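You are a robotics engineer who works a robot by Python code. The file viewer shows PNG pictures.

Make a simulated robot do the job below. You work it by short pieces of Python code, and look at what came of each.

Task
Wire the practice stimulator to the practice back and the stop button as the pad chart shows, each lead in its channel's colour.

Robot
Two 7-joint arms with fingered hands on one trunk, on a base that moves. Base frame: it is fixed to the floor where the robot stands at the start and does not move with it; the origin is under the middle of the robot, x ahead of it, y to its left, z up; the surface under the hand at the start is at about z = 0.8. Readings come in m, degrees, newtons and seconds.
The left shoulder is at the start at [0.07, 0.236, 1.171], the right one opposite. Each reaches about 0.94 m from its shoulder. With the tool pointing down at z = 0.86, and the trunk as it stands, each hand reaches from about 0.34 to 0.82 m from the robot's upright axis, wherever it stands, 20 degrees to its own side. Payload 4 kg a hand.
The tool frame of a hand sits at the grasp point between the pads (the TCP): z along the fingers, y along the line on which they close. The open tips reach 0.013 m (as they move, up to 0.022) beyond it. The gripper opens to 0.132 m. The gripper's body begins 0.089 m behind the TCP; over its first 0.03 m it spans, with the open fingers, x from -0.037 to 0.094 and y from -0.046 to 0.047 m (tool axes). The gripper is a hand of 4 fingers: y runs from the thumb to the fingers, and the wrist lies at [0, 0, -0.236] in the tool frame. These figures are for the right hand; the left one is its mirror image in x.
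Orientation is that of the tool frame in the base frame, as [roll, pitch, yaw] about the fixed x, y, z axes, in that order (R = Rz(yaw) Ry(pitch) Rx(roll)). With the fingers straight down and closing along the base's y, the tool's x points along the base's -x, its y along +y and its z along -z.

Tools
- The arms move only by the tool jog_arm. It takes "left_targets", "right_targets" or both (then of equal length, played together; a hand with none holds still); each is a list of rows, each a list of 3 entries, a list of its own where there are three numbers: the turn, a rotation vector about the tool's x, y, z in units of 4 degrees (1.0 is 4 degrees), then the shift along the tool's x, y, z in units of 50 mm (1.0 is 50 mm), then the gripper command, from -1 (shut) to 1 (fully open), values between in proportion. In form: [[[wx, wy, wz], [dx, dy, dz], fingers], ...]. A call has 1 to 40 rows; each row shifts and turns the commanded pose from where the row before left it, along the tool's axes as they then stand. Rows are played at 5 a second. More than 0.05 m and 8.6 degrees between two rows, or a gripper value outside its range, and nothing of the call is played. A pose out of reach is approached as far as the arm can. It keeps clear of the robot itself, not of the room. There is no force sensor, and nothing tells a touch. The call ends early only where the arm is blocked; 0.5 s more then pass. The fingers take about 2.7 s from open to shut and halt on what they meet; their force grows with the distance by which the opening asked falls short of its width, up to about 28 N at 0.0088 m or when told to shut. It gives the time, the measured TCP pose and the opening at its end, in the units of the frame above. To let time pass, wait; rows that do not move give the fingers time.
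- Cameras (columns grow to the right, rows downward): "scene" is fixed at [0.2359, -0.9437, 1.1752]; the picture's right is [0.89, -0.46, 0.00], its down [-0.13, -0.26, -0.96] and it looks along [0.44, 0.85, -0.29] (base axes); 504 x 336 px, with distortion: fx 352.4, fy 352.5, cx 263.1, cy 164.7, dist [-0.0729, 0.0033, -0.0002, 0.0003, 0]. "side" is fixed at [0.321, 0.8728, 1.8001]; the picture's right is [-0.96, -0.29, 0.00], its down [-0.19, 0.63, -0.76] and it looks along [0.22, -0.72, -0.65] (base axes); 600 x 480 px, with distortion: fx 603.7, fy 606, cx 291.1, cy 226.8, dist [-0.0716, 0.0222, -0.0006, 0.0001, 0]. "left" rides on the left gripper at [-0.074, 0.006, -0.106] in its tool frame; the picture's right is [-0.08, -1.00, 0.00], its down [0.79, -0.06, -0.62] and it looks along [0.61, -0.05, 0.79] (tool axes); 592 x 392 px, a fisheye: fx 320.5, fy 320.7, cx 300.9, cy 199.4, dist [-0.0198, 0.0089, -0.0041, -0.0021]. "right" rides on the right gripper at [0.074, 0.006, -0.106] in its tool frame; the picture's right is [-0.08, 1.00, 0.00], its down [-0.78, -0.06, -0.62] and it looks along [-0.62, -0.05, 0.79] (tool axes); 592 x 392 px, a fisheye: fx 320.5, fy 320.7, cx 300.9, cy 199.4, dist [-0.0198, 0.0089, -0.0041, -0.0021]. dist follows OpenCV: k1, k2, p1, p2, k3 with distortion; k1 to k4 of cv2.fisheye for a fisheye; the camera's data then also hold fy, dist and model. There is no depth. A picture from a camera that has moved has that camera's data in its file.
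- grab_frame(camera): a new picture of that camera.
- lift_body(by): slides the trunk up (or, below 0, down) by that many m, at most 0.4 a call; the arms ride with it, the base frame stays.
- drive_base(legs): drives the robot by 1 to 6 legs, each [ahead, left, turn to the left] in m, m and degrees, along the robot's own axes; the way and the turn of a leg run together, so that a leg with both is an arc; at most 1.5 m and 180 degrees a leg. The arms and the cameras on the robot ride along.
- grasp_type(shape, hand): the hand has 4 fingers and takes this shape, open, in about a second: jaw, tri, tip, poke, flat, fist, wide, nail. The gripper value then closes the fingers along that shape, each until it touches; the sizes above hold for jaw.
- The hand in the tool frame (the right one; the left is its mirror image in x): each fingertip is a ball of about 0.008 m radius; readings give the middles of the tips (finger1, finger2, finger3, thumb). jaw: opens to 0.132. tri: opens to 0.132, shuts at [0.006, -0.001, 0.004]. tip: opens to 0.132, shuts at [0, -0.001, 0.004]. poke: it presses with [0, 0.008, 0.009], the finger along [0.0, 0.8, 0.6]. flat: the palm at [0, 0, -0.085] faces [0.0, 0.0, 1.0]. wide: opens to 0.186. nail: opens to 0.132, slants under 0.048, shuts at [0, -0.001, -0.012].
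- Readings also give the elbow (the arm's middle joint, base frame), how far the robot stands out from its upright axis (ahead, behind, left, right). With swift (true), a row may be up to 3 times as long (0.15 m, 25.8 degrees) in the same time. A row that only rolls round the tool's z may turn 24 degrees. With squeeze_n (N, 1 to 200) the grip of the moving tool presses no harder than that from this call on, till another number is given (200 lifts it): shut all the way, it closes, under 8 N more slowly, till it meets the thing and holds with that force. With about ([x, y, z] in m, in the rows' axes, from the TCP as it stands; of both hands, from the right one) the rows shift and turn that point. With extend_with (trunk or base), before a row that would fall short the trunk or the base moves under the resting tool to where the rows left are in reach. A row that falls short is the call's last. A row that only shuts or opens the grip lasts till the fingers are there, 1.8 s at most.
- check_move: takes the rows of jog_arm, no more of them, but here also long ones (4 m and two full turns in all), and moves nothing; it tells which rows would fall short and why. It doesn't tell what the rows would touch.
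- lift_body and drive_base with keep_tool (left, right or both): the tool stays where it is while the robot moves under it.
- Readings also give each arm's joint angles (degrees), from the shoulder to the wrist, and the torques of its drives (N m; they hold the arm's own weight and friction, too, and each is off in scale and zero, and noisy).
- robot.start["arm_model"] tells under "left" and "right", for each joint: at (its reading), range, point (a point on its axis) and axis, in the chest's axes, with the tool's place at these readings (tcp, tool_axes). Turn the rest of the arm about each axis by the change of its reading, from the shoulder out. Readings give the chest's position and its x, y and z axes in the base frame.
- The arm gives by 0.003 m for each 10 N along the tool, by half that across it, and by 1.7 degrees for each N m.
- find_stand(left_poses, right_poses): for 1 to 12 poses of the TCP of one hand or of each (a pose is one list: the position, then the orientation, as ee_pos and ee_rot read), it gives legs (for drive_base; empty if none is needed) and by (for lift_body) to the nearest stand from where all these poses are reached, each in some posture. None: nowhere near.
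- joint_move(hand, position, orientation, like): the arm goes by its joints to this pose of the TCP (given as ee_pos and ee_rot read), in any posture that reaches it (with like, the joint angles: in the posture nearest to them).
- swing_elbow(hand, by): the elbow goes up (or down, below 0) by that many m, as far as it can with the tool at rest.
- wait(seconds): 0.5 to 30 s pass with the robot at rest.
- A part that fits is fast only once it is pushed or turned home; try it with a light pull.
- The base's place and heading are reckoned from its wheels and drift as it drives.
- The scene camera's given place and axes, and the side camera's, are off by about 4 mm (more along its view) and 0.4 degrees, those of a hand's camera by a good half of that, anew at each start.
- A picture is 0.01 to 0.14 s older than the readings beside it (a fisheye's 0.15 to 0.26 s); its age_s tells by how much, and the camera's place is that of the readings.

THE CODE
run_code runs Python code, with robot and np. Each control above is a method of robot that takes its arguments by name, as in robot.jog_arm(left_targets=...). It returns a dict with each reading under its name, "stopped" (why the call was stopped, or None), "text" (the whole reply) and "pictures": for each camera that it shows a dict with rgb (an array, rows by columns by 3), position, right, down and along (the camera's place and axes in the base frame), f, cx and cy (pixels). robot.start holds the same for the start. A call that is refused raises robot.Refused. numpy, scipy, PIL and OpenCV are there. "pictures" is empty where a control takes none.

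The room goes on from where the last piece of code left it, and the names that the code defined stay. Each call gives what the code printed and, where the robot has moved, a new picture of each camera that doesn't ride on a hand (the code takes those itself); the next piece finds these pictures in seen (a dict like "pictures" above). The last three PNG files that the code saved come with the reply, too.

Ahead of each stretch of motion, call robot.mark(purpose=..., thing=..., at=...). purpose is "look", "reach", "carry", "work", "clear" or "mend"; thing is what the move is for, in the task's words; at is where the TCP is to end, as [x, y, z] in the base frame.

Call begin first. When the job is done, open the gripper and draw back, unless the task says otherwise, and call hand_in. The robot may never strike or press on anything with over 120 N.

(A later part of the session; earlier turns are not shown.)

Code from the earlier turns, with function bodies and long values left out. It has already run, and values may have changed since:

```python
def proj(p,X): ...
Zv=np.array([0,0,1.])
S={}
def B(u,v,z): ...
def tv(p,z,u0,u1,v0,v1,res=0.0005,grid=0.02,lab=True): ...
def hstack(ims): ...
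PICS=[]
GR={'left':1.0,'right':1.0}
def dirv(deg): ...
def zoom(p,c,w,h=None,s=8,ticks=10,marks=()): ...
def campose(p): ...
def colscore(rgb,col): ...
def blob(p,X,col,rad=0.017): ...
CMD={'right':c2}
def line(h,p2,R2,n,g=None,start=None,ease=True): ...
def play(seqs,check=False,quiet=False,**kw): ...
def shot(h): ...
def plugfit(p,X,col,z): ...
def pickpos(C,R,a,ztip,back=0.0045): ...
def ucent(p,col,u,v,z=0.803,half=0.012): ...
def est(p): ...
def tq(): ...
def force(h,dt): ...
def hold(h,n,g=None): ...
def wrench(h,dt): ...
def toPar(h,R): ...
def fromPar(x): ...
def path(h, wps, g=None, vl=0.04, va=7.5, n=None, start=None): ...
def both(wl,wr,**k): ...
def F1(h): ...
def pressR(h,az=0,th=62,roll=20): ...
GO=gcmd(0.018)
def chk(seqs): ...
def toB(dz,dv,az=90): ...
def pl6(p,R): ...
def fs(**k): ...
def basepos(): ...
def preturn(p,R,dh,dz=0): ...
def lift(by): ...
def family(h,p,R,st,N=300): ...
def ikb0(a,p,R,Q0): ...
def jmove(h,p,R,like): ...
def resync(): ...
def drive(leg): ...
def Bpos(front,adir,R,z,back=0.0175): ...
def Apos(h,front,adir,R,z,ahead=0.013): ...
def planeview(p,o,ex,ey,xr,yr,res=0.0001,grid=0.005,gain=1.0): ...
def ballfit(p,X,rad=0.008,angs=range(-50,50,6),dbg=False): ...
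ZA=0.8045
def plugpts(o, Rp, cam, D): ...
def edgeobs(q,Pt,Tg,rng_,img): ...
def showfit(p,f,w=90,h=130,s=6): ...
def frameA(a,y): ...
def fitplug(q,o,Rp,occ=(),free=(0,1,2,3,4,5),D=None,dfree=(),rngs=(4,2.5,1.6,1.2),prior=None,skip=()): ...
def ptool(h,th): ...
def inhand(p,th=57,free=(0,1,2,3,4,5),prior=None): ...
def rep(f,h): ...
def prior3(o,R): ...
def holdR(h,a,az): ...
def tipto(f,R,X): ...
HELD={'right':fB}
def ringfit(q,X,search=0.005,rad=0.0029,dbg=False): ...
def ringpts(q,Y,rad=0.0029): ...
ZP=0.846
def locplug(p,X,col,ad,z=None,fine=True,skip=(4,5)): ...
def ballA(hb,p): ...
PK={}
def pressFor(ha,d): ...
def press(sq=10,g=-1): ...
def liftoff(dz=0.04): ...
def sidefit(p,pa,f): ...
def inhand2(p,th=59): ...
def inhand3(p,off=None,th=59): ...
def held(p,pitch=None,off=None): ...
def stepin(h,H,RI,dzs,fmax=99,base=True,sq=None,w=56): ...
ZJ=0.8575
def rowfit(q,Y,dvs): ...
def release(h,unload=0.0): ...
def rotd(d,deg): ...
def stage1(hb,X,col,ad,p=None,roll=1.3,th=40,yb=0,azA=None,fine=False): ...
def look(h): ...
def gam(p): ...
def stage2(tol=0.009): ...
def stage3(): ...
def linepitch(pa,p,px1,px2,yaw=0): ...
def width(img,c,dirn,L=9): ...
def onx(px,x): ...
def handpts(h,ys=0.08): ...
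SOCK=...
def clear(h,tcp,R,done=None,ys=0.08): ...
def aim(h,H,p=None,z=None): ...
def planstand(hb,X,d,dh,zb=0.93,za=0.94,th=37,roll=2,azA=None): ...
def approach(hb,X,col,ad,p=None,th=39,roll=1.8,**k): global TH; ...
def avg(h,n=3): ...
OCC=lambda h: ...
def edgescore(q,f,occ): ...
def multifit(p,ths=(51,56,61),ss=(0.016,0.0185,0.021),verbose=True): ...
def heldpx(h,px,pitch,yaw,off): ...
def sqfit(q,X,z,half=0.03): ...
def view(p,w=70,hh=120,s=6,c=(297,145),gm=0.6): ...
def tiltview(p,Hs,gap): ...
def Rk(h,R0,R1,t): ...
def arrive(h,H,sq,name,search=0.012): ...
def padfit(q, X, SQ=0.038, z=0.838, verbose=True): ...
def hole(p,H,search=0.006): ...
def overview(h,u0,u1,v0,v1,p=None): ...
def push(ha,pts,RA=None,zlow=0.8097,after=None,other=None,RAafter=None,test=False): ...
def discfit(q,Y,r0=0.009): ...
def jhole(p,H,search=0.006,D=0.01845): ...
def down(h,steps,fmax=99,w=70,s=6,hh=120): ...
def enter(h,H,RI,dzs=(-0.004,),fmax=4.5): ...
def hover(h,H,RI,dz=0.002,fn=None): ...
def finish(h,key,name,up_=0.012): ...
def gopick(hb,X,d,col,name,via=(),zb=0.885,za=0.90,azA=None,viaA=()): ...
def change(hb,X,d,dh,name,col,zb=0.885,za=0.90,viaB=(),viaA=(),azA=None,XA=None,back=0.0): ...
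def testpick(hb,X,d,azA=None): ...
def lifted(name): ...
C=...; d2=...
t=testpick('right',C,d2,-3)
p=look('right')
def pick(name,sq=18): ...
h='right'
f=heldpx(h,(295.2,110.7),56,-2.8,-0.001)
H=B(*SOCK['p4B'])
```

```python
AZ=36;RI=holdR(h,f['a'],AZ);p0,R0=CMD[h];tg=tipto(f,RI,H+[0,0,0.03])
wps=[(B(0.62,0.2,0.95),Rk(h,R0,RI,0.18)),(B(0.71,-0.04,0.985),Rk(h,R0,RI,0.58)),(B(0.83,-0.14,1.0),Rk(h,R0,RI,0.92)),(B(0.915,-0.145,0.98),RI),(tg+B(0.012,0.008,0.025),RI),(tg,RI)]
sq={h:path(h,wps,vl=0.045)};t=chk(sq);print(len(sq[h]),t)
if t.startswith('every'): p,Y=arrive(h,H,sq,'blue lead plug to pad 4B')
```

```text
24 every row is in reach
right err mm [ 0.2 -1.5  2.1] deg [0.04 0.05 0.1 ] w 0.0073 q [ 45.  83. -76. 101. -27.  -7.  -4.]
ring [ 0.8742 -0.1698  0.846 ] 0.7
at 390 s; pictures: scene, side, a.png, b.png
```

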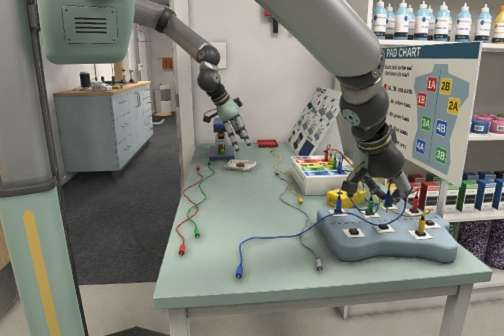

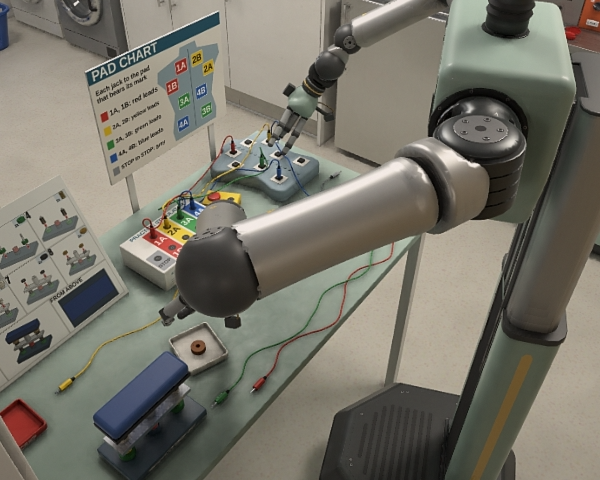

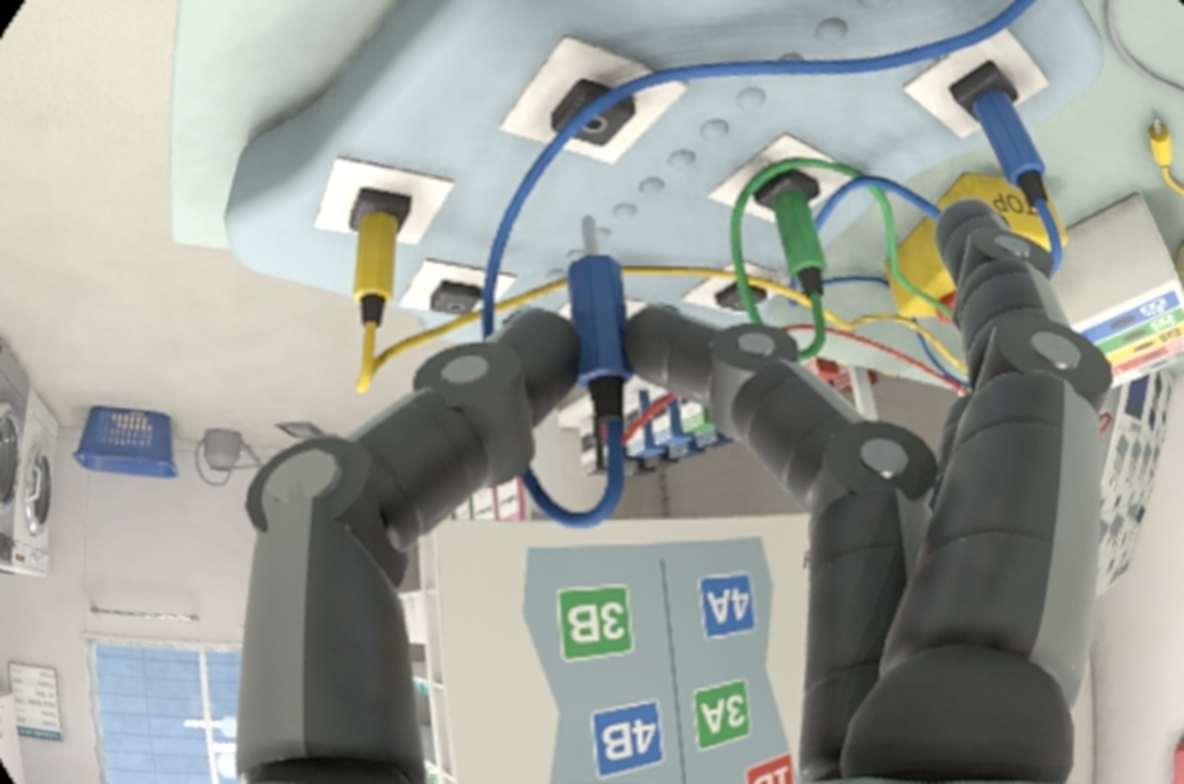

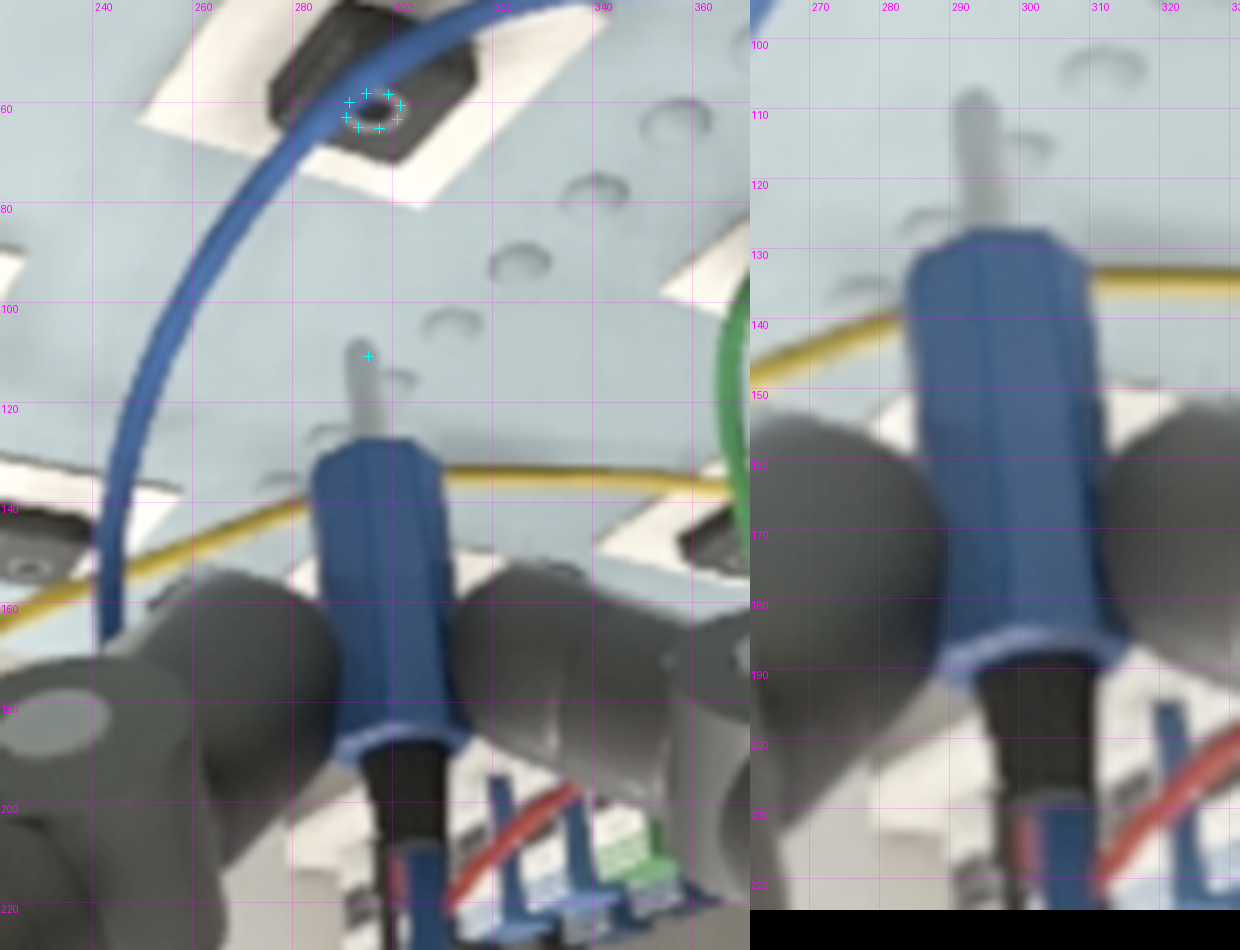

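```python
f=heldpx(h,(293.8,111.0),56,-3.4,-0.0022);HELD[h]=f;RI=holdR(h,f['a'],AZ)
H=hole(p,Y);robot.mark(purpose='work',thing='blue lead plug into pad 4B',at=tipto(f,RI,H+[0,0,-0.014]).round(3).tolist())
H,im=hover(h,H,RI,0.004);p=look(h);hstack([im,zoom(gam(p),(290,130),260,260,3,20)]).save('a.png')
```

```text
tipc [16.4 -1.4 32.8]
 pad size 37.4 37.3 centre [ 0.8751 -0.1689  0.838 ] scaled [ 0.877  -0.1675  0.8357] ring [ 0.8742 -0.1698  0.846 ] 0.7 -> [ 0.8767 -0.168   0.8432]
 pad size 38.1 38.2 centre [ 0.8765 -0.1694  0.838 ] scaled [ 0.876  -0.1698  0.8385] ring [ 0.8789 -0.1677  0.8432] 0.82 -> [ 0.8756 -0.1699  0.846 ]
 tip [ 0.8767 -0.168   0.8472] hole-tip mm [-1.1 -1.9 -1.2] err [-0.5 -1.4  1.7]
at 391 s; pictures: scene, side, a.png
```

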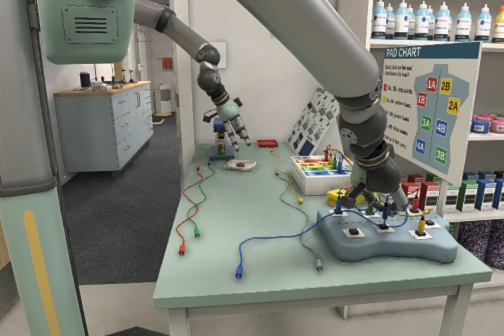

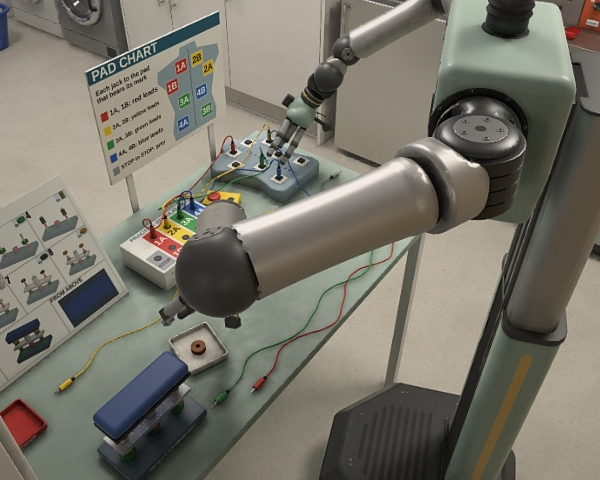

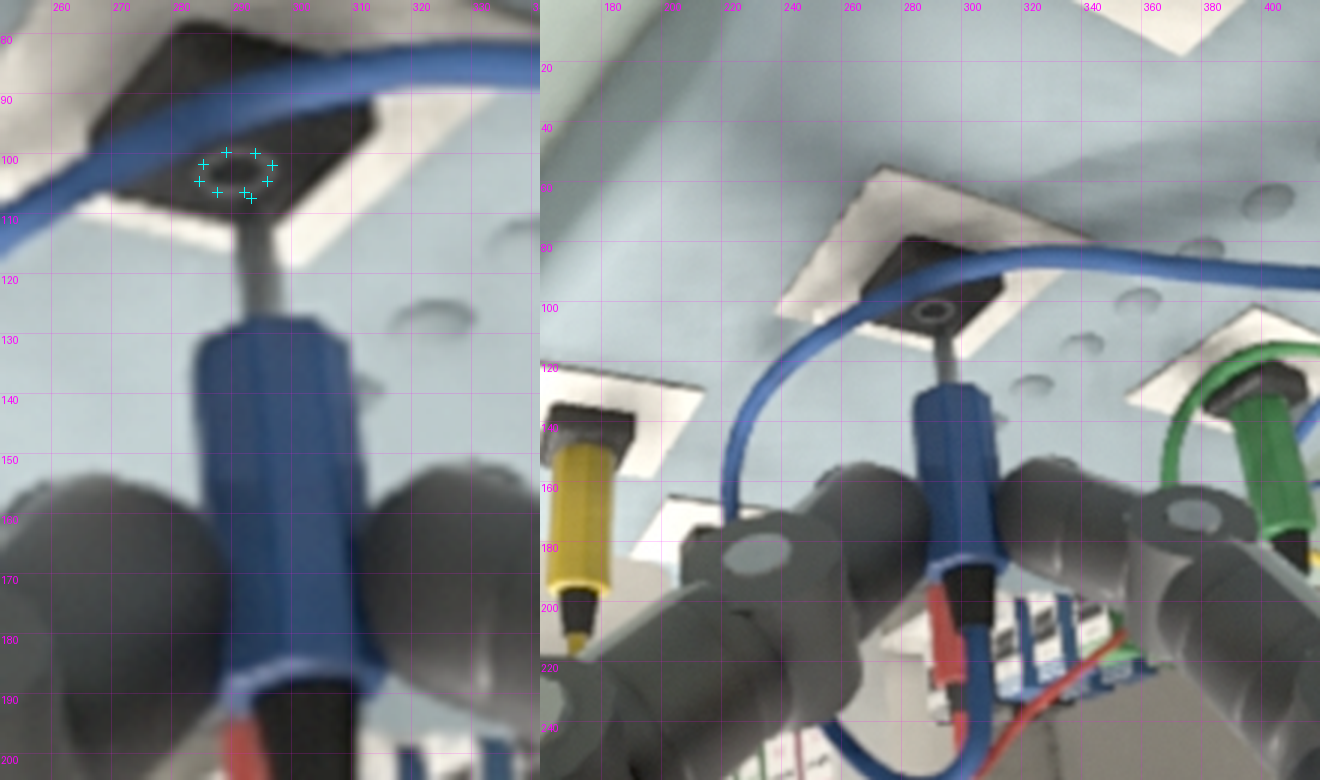

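```python
ims,F=enter(h,H,RI,(-0.005,));hstack(ims).save('a.png')
```

```text
-0.005 [-1.4 -1.2  4.1] [ 0.6 -0.1  2.9] 0.0077
at 393 s; pictures: scene, side, a.png
```

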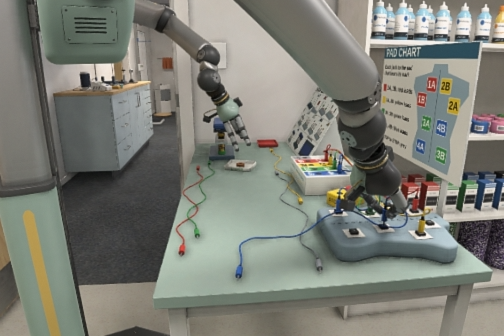

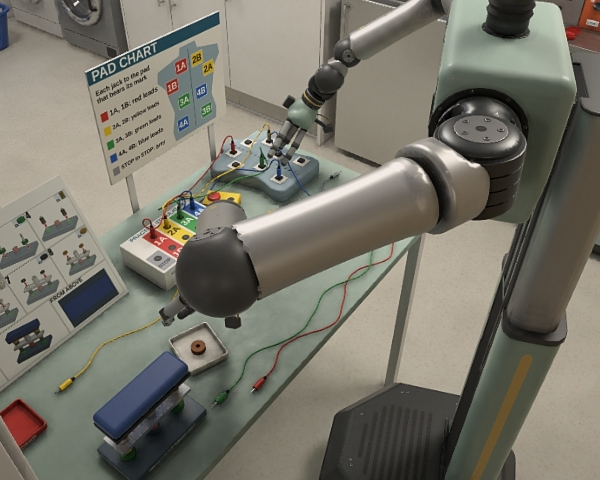

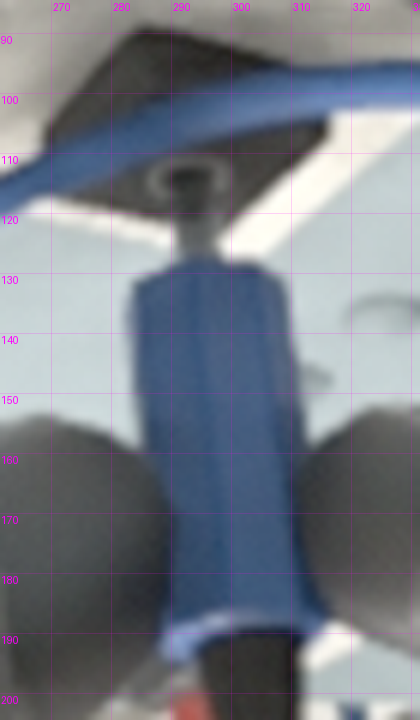

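```python
ims,F=down(h,[-dirv(AZ)*0.0013-Zv*0.013,0.005,0.002],fmax=15);hstack(ims).save('a.png')
```

```text
[-0.0013 -0.0003 -0.013 ] [-0.2 -1.4  8.7] [1.2 0.6 5.9] 0.0085
0.005 [-2.7 -2.9 16.6] [ 2.8  0.4 10. ] 0.0084
at 395 s; pictures: scene, side, a.png
```

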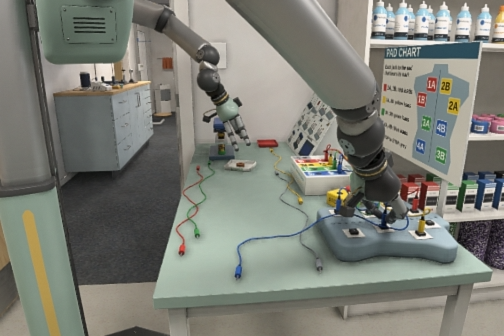

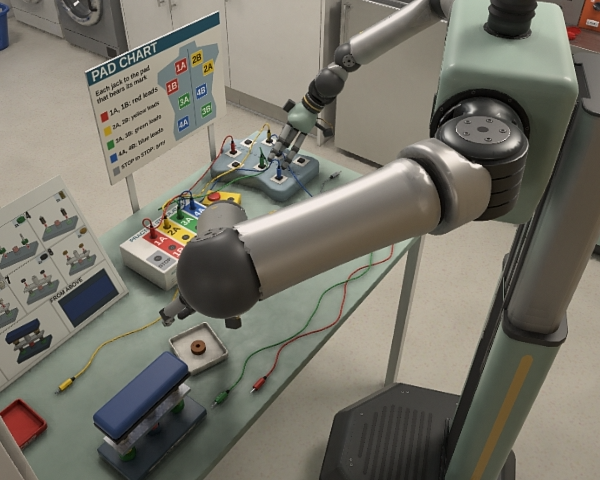

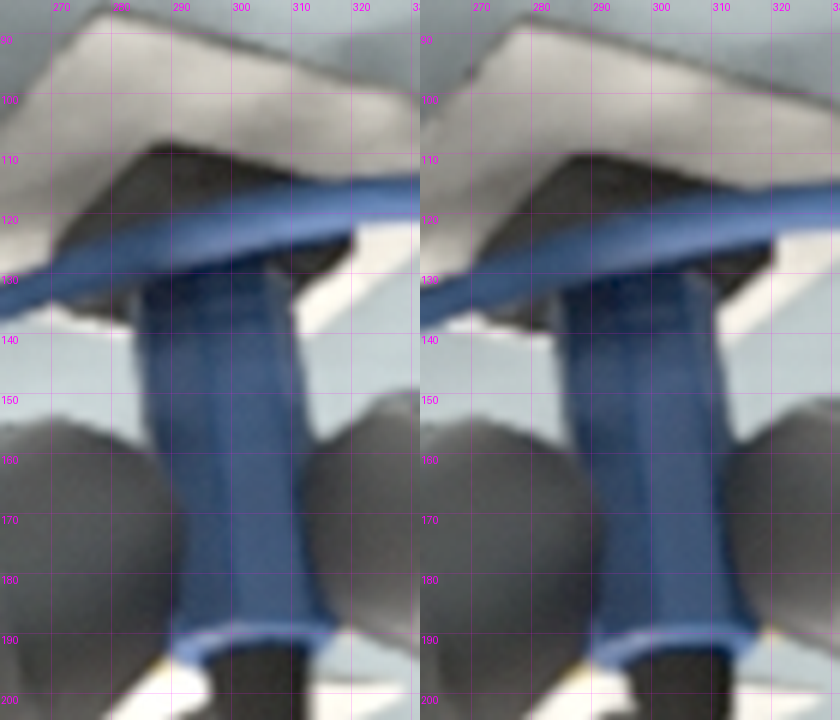

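```python
finish(h,'p4B','blue lead plug in pad 4B',0.0135)
sd=robot.grab_frame(camera='side')['pictures']['side'];sc=robot.grab_frame(camera='scene')['pictures']['scene'];tv(sc,0.803,0.45,0.80,-0.32,0.1,0.0005,0.05).save('c.png')
```

```text
-0.0135 [ 1.6 -1.2 -6. ] [ 0.1  0.7 -1.5] 0.0077
at 398 s; pictures: scene, side, a.png, b.png, c.png
```

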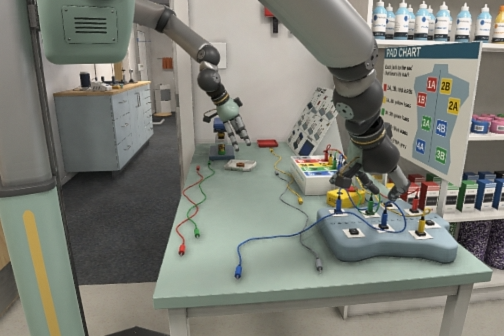

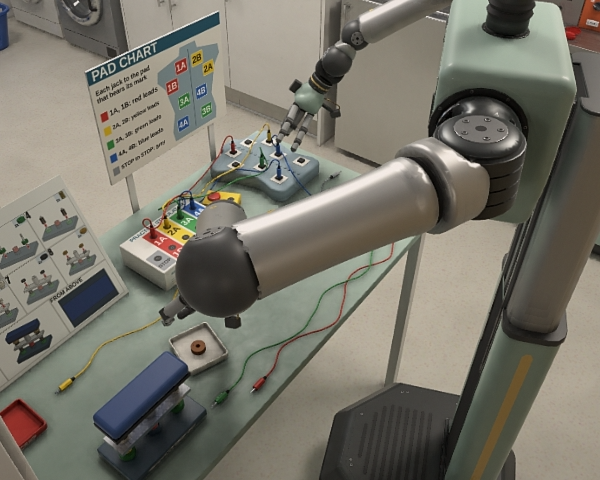

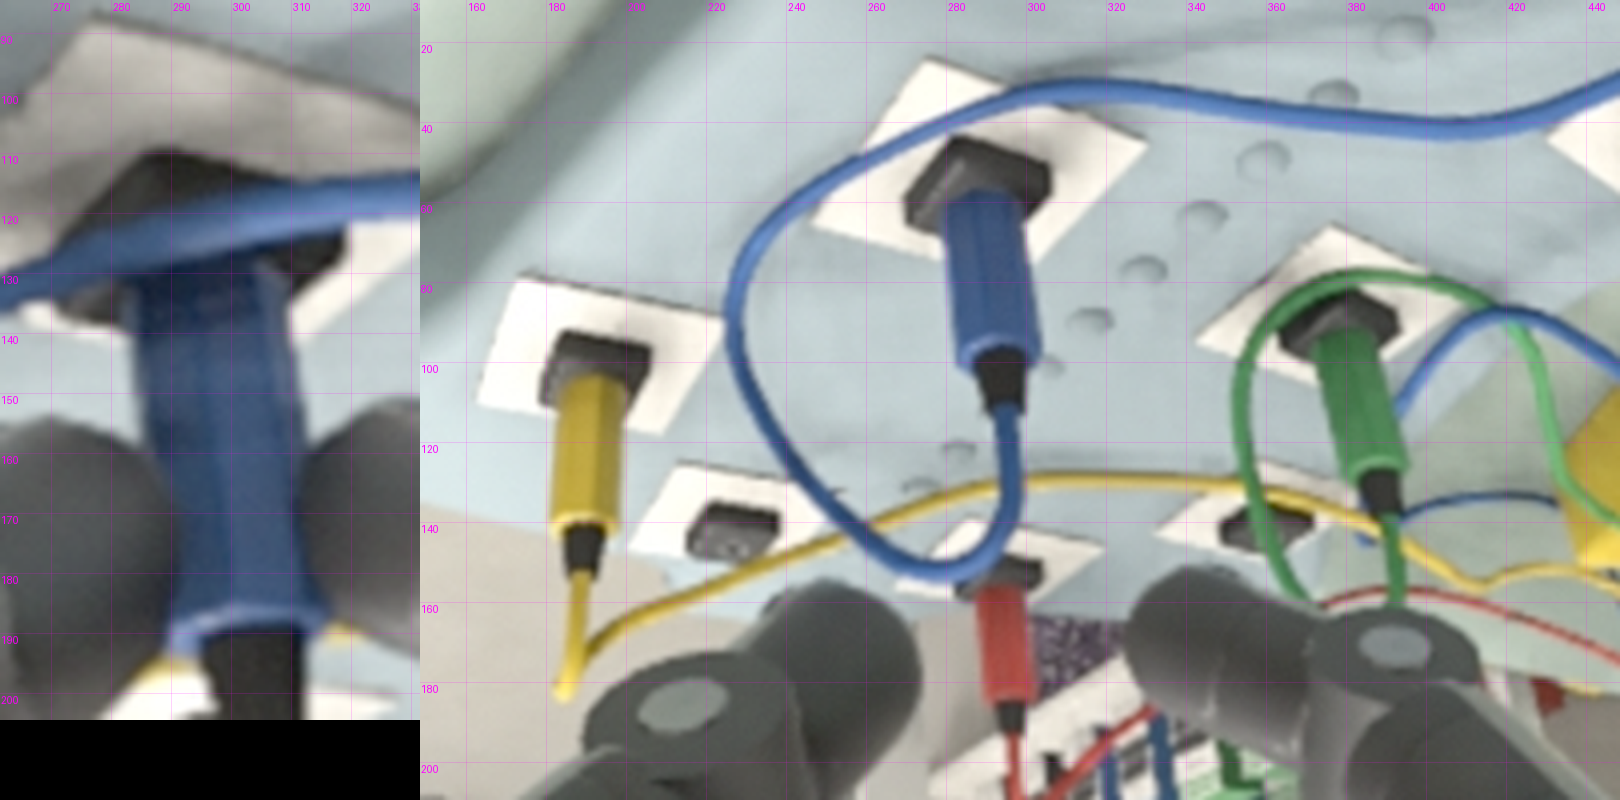

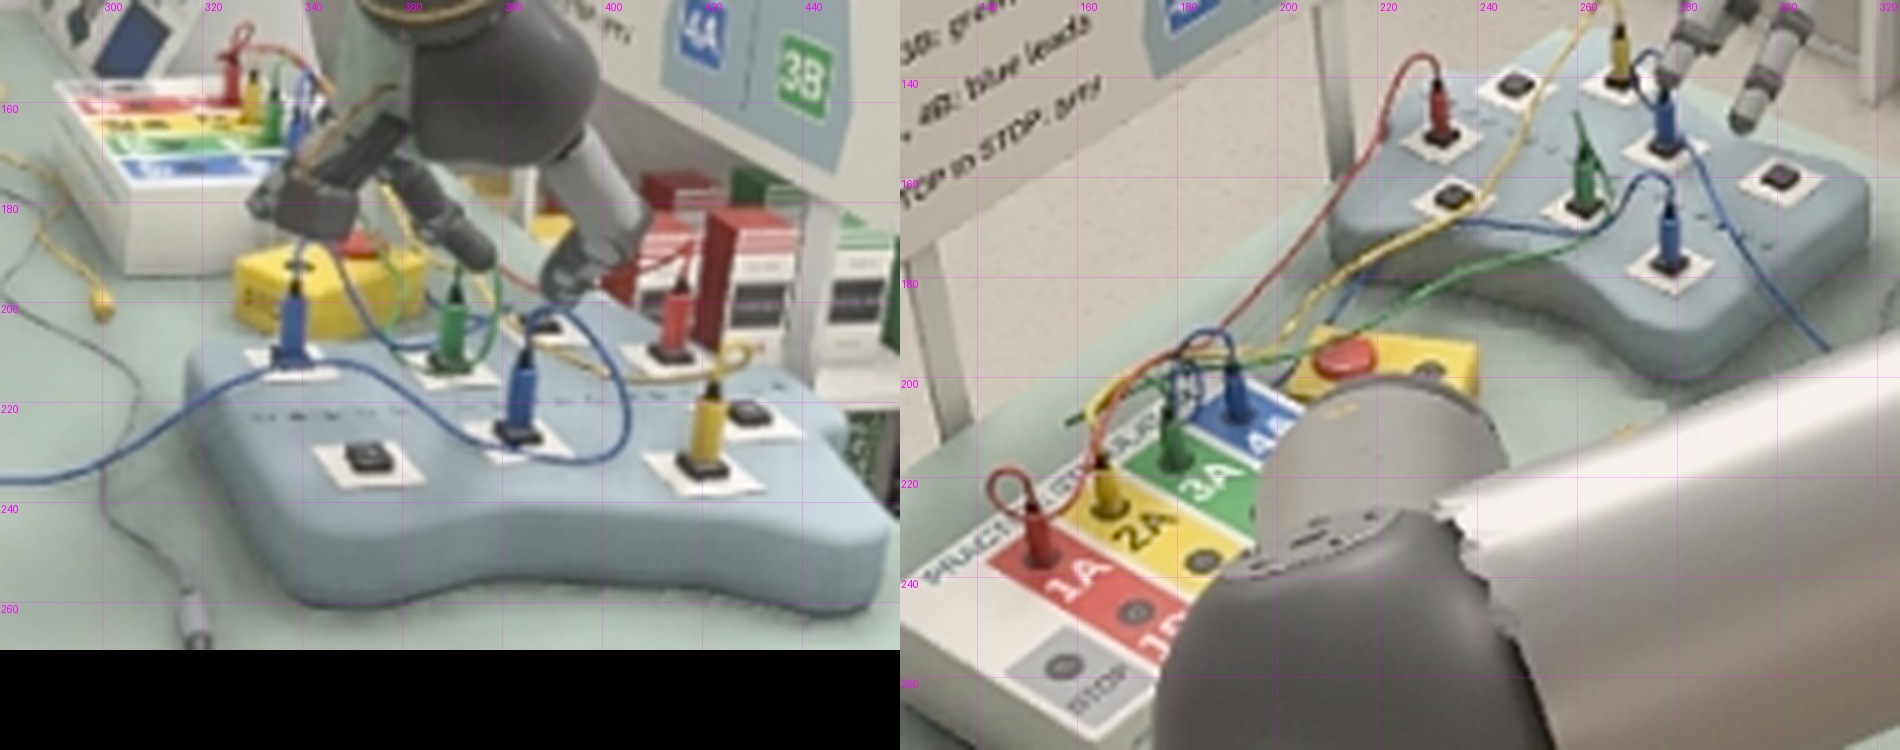

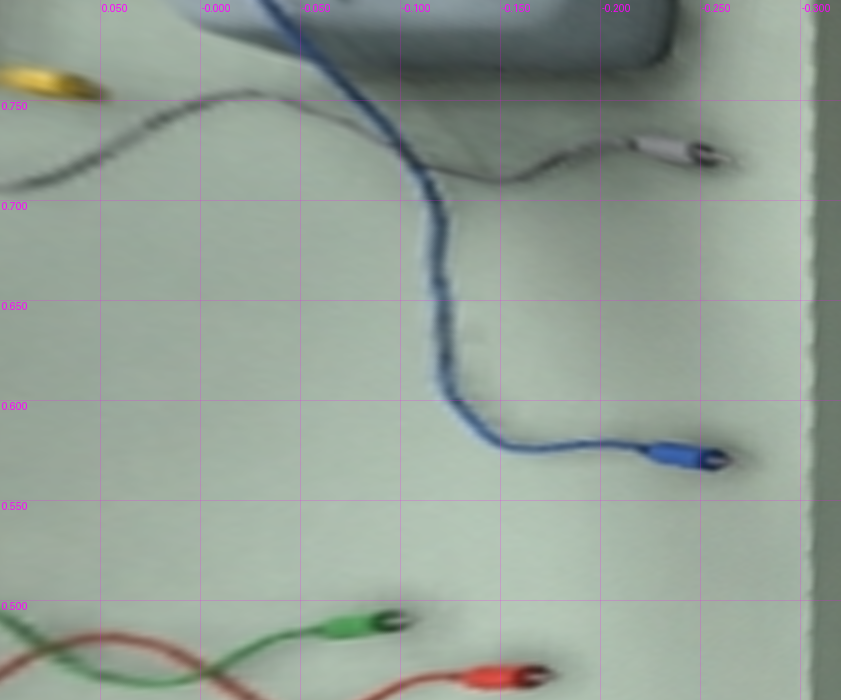

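```python
res=change('left',B(0.563,-0.246,ZA),dirv(-100),-46,'second blue lead, free plug','b',zb=0.89,za=0.91,viaA=[(B(0.81,-0.15,0.975),0.2)],viaB=[(B(0.66,0.30,0.93),0.45)])
if res: p,C,d2=res
```

```text
pre B [0.656  0.1094 0.8935] A [0.7651 0.0036 0.9451]
22 every row is in reach
left err mm [-1.5  0.7 -1.6] deg [-0.44  0.06  0.43] w 0.0189 q [ 51.  26. -84. 103. -40. -28. 151.]
right err mm [ 0.4 -0.9  2.3] deg [ 0.1  -0.02  0.01] w 0.0182 q [ 65.  49. -88. 122. -84. -57.  52.]
resync [-3.9  3.9 -0.5] [0.09 0.09]
base [0.2033 0.0431 0.    ] -25.799999999999997
None
 plug [ 0.5599 -0.2525  0.8045] dir -100.1 size [11.7 25.7] rms None
at 406 s; pictures: scene, side, a.png
```

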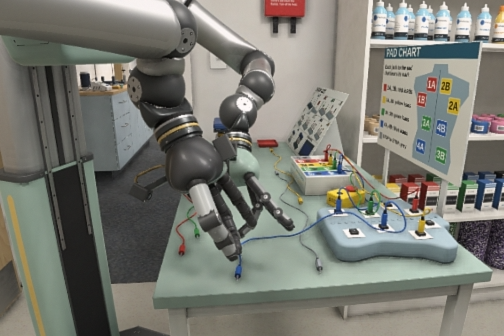

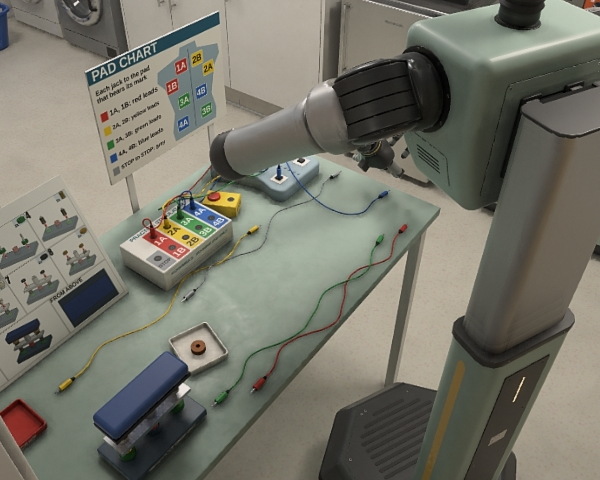

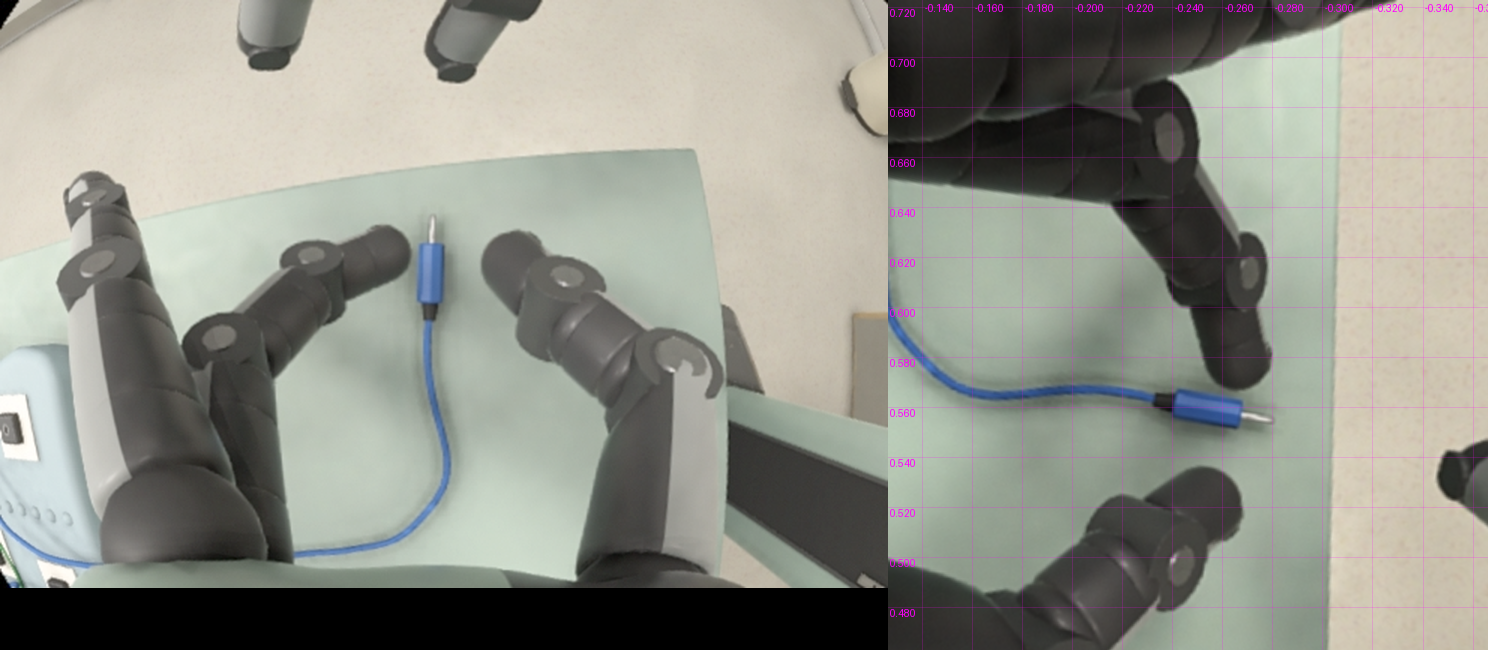

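```python
print(S['left_fingertips'],S['right_fingertips'],GR,GO)
for pp in PICS[-200::12]: print(pp['h'],pp['w'],pp['tips'][[0,2]].round(4).tolist())
```

```text
[[-0.0244, 0.0982, -0.0082], [0.0, 0.0163, 0.0048], [0.0228, 0.1014, -0.0097], [0.0007, -0.0188, 0.0035]] [[0.0231, 0.1012, -0.012], [0.0001, 0.0172, 0.0051], [-0.0227, 0.1017, -0.0123], [0.0001, -0.0182, 0.003]] {'left': -0.7272727272727273, 'right': -0.7272727272727273} -0.7272727272727273
right 0.0184 [[0.0232, 0.1029, -0.012], [-0.0229, 0.1016, -0.0126]]
right 0.0097 [[0.023, 0.0791, 0.0026], [-0.0233, 0.0887, -0.0008]]
right 0.0091 [[0.0229, 0.0781, 0.0031], [-0.0232, 0.0773, 0.0039]]
left 0.0183 [[-0.0231, 0.103, -0.0134], [0.023, 0.1025, -0.0119]]
right 0.0183 [[0.0232, 0.1028, -0.0119], [-0.0232, 0.1026, -0.0119]]
left 0.0073 [[-0.0231, 0.077, 0.0037], [0.0225, 0.077, 0.0039]]
left 0.0079 [[-0.0229, 0.0777, 0.0038], [0.0231, 0.0781, 0.0025]]
left 0.007 [[-0.023, 0.0775, 0.0033], [0.0235, 0.0776, 0.0041]]
left 0.0071 [[-0.0228, 0.0788, 0.0037], [0.0235, 0.0776, 0.0041]]
left 0.0071 [[-0.0221, 0.0771, 0.0044], [0.0235, 0.0776, 0.0041]]
right 0.0183 [[0.0232, 0.1028, -0.0119], [-0.0232, 0.1026, -0.0119]]
right 0.0059 [[0.0227, 0.0765, 0.0042], [-0.0233, 0.0783, 0.0039]]
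right 0.0059 [[0.0227, 0.0765, 0.0042], [-0.0235, 0.0776, 0.004]]
right 0.0067 [[0.0223, 0.0785, 0.0039], [-0.0228, 0.0779, 0.0043]]
right 0.0084 [[0.0231, 0.0793, 0.0036], [-0.0231, 0.0888, -0.0006]]
right 0.0073 [[0.0232, 0.077, 0.0034], [-0.023, 0.0881, -0.0012]]
right 0.0084 [[0.0224, 0.0782, 0.0034], [-0.023, 0.0881, -0.0012]]
at 406 s; pictures: none, as the robot has not moved
```

```python
t=testpick('left',C,d2);print(t)
if t.startswith('every'): print(approach('left',C,'b',d2,p,th=37.5,roll=2.6))
```

```text
every row is in reach
 plug [ 0.5598 -0.2531  0.8045] dir -99.6 size [11.6 27. ] rms None
 plug [ 0.5633 -0.2486  0.8045] dir -98.8 size [11.7 27.7] rms 0.35
 ball off mm [ 0.5 -3.5]
 F [-0.3  0.5  6.1] dz [np.float64(0.2), np.float64(0.7)]
 plug [ 0.5645 -0.2472  0.8045] dir -96.6 size [11.6 27. ] rms 0.58
 ball off mm [ 1.  -0.3]
 corr B [0.9 1.5 0. ] A [1.9 0.1 0. ]
True
at 409 s; pictures: scene, side, a.png
```

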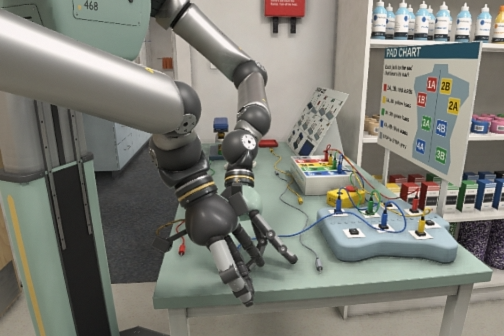

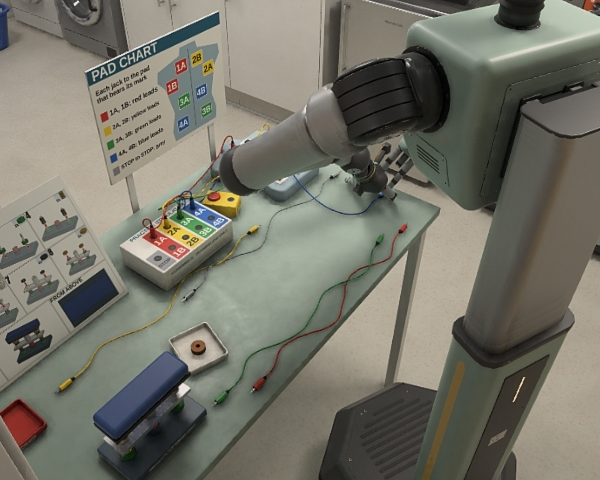

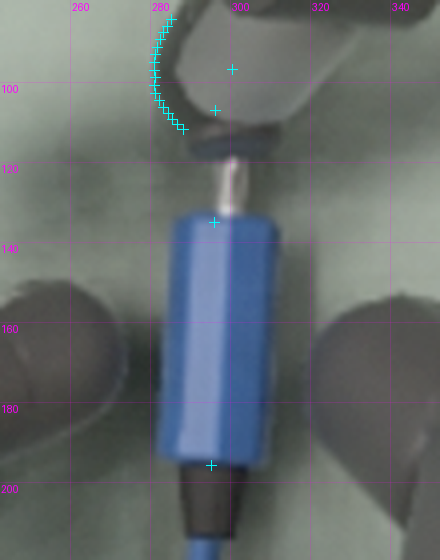

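```python
def manual(a_lat,a_along,b_lat,b_along,dzb=0):
    # mm; lat: towards the picture's right, along: towards the pin
    hb,ha=PK['hb'],PK['ha'];d=PK['d'];rt=np.cross(d,Zv)
    PK['a']=CMD[ha][0]+(rt*a_lat+d*a_along)*1e-3;PK['b']=CMD[hb][0]+(rt*b_lat+d*b_along+Zv*dzb)*1e-3
q=est(PICS[-1]);print(proj(q,PK['C']+np.cross(PK['d'],Zv)*0.001)-proj(q,PK['C']))
manual(0.7,-0.3,0.2,-1.2)
pick('blue lead plug')
```

```text
[2.2889 0.022 ]
right err mm [1.3 0.3 1.4] deg [-0.03 -0.04 -0.04] w 0.0182 q [ 59.  44. -99. 109. -51. -63.  27.]
left err mm [-0.3 -1.3 -0.2] deg [-0.34 -0.35  0.09] w 0.0098 q [ 45.  24. -88.  93. -30. -26. 142.]
[[-0.0227, 0.0895, -0.0021], [-0.0003, 0.0102, 0.0039], [0.0238, 0.093, -0.0055], [0.0, -0.0142, 0.0037]]
 s 20.4 off -0.4
pitch 62.1 yaw 0.1 pinch in plug frame mm [-16.9   0.9  -3.3] tip [-17.4   0.2  30.2] rms 0.35 sd [0.6 0.2 0.7 1.  0.8 0.3]
right err mm [ 0.8 -1.4  1.8] deg [ 0.13 -0.17 -0.08] w 0.0182 q [ 66.  44. -93. 117. -79. -59.  50.]
left err mm [ 0.6  1.2 -1.3] deg [-0.42 -0.06  0.27] w 0.0082 q [ 48.  26. -86.  99. -35. -29. 147.]
[[-0.0231, 0.0842, 0.0018], [0.0002, 0.0115, 0.005], [0.0221, 0.0772, 0.004], [0.0, -0.0142, 0.0037]]
pitch 56.2 yaw 0.6 pinch in plug frame mm [-20.2  -0.2   1.8] tip [-17.5  -0.2  33.9] rms 0.3 sd [0.4 0.2 0.6 0.8 0.7 0.3]
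pitch 58.0 yaw 0.0 pinch in plug frame mm [-17.7   0.5   2.1] tip [-15.1  -0.9  32.4] rms 0.3 sd [0.2 0.3 2.1 1.4]
tipc [-0.017  -0.0001  0.0307]
0.737 pitch 55.7 yaw 0.6 pinch in plug frame mm [-20.2  -0.3   2.1] tip [-17.6  -0.2  33.9] rms 0.27 sd [0.5 0.3 0.7 0.7 0.7 0.3]
0.737 pitch 55.7 yaw 0.6 pinch in plug frame mm [-20.2  -0.3   2.1] tip [-17.6  -0.2  33.9] rms 0.27 sd [0.5 0.3 0.7 0.7 0.7 0.3]
0.704 pitch 57.2 yaw 0.4 pinch in plug frame mm [-19.    0.5  -0.4] tip [-18.3  -0.2  32. ] rms 0.3 sd [0.6 0.2 0.9 2.5 0.8 0.2]
0.696 pitch 57.7 yaw 0.4 pinch in plug frame mm [-18.6   0.6  -1.1] tip [-18.4  -0.2  31.4] rms 0.34 sd [0.6 0.2 0.9 2.4 0.9 0.2]
at 413 s; pictures: scene, side, a.png, b.png
```

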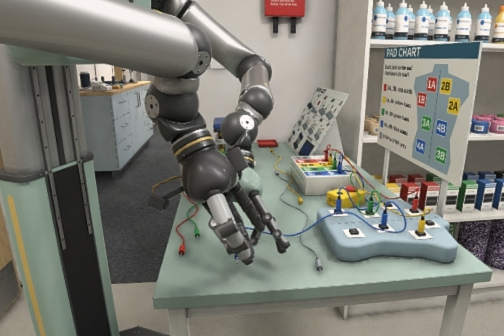

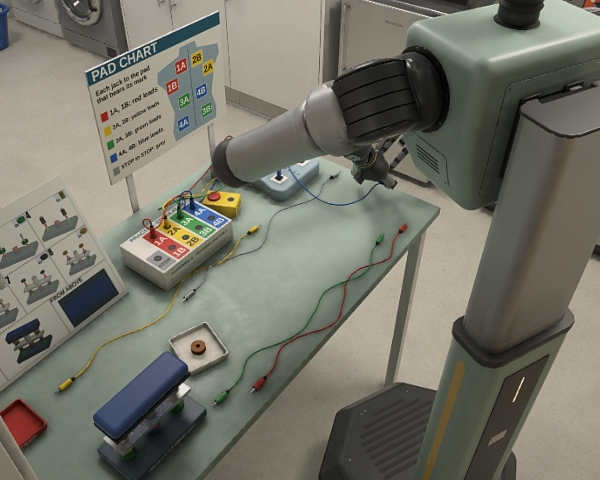

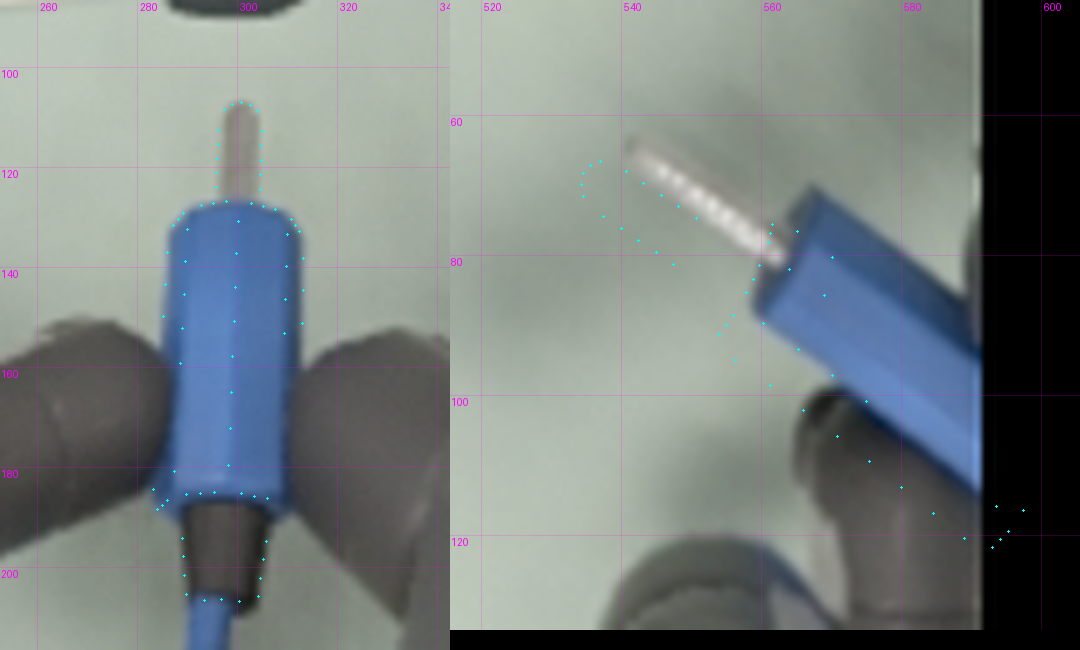

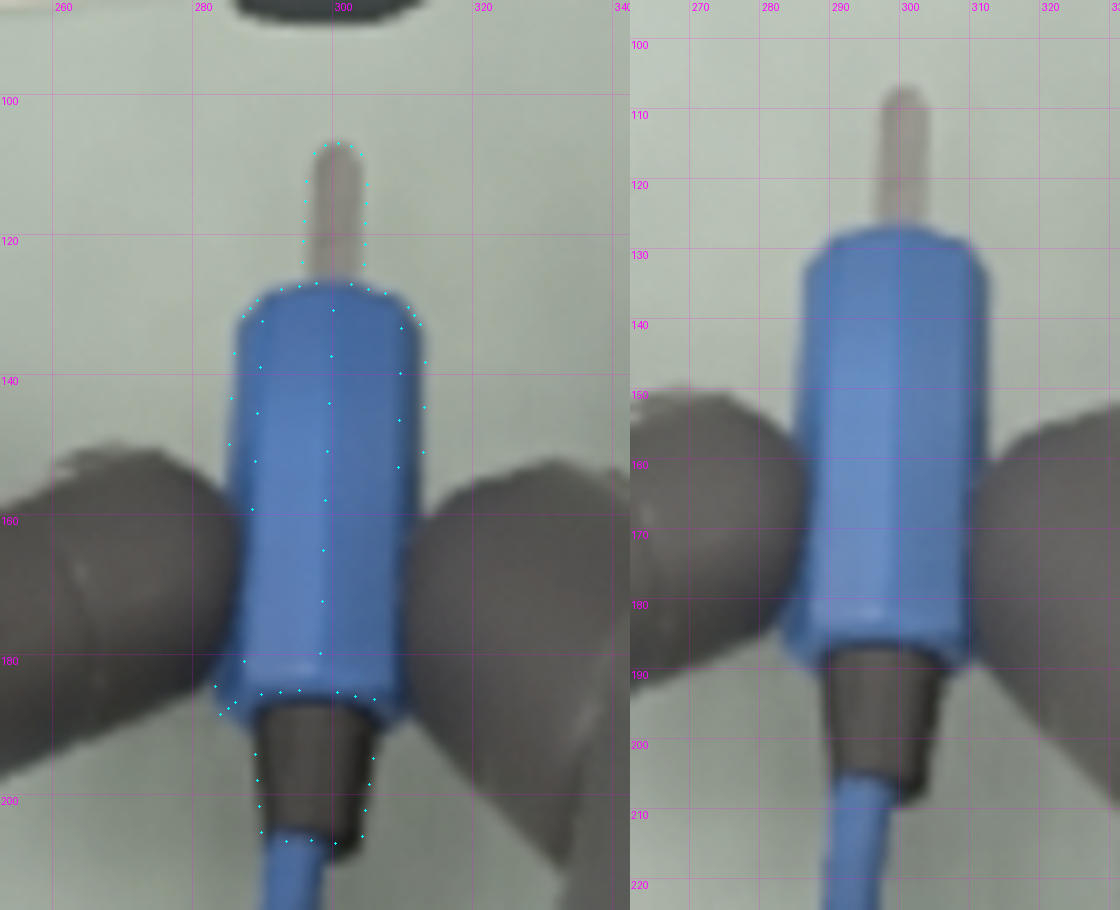

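```python
h='left';f=heldpx(h,(300.8,110.7),57.5,0.6,-0.0003);HELD[h]=f
H=B(0.823,0.141,ZJ);AZ=-25;RI=holdR(h,f['a'],AZ);print(clear(h,tipto(f,RI,H-[0,0,0.014]),RI));p0,R0=CMD[h];tg=tipto(f,RI,H+[0,0,0.03])
wps=[(B(0.62,-0.21,0.98),Rk(h,R0,RI,0.12)),(B(0.76,-0.15,1.16),Rk(h,R0,RI,0.45)),(B(0.90,-0.04,1.26),Rk(h,R0,RI,0.85)),(B(0.955,0.06,1.15),RI),(B(0.935,0.115,1.02),RI),(B(0.86,0.135,0.985),RI),(tg+B(0.006,-0.002,0.025),RI),(tg,RI)]
sq={h:path(h,wps,vl=0.045)};t=chk(sq);print(len(sq[h]),t,max(np.linalg.norm(s[0]+[0,0,0.012]-B(0.875,-0.173,0.881)) for s in sq[h]))
if t.startswith('every'): p,Y=arrive(h,H,sq,'blue lead plug to jack 4B')
```

```text
tipc [-16.9  -0.2  31.7]
thumb 11(top) | f2 11(top) | spare_lo 97(BUTTON) | spare_hi 70(BUTTON) | cam 154(j3A)
28 every row is in reach 0.4144232035393723
left err mm [-1.5  1.7  0.4] deg [ 0.33  0.4  -0.08] w 0.0091 q [  86.   73. -121.  119.  -29.  -38.   28.]
ring [0.823  0.1432 0.8575] 0.89
at 419 s; pictures: scene, side, a.png, b.png
```

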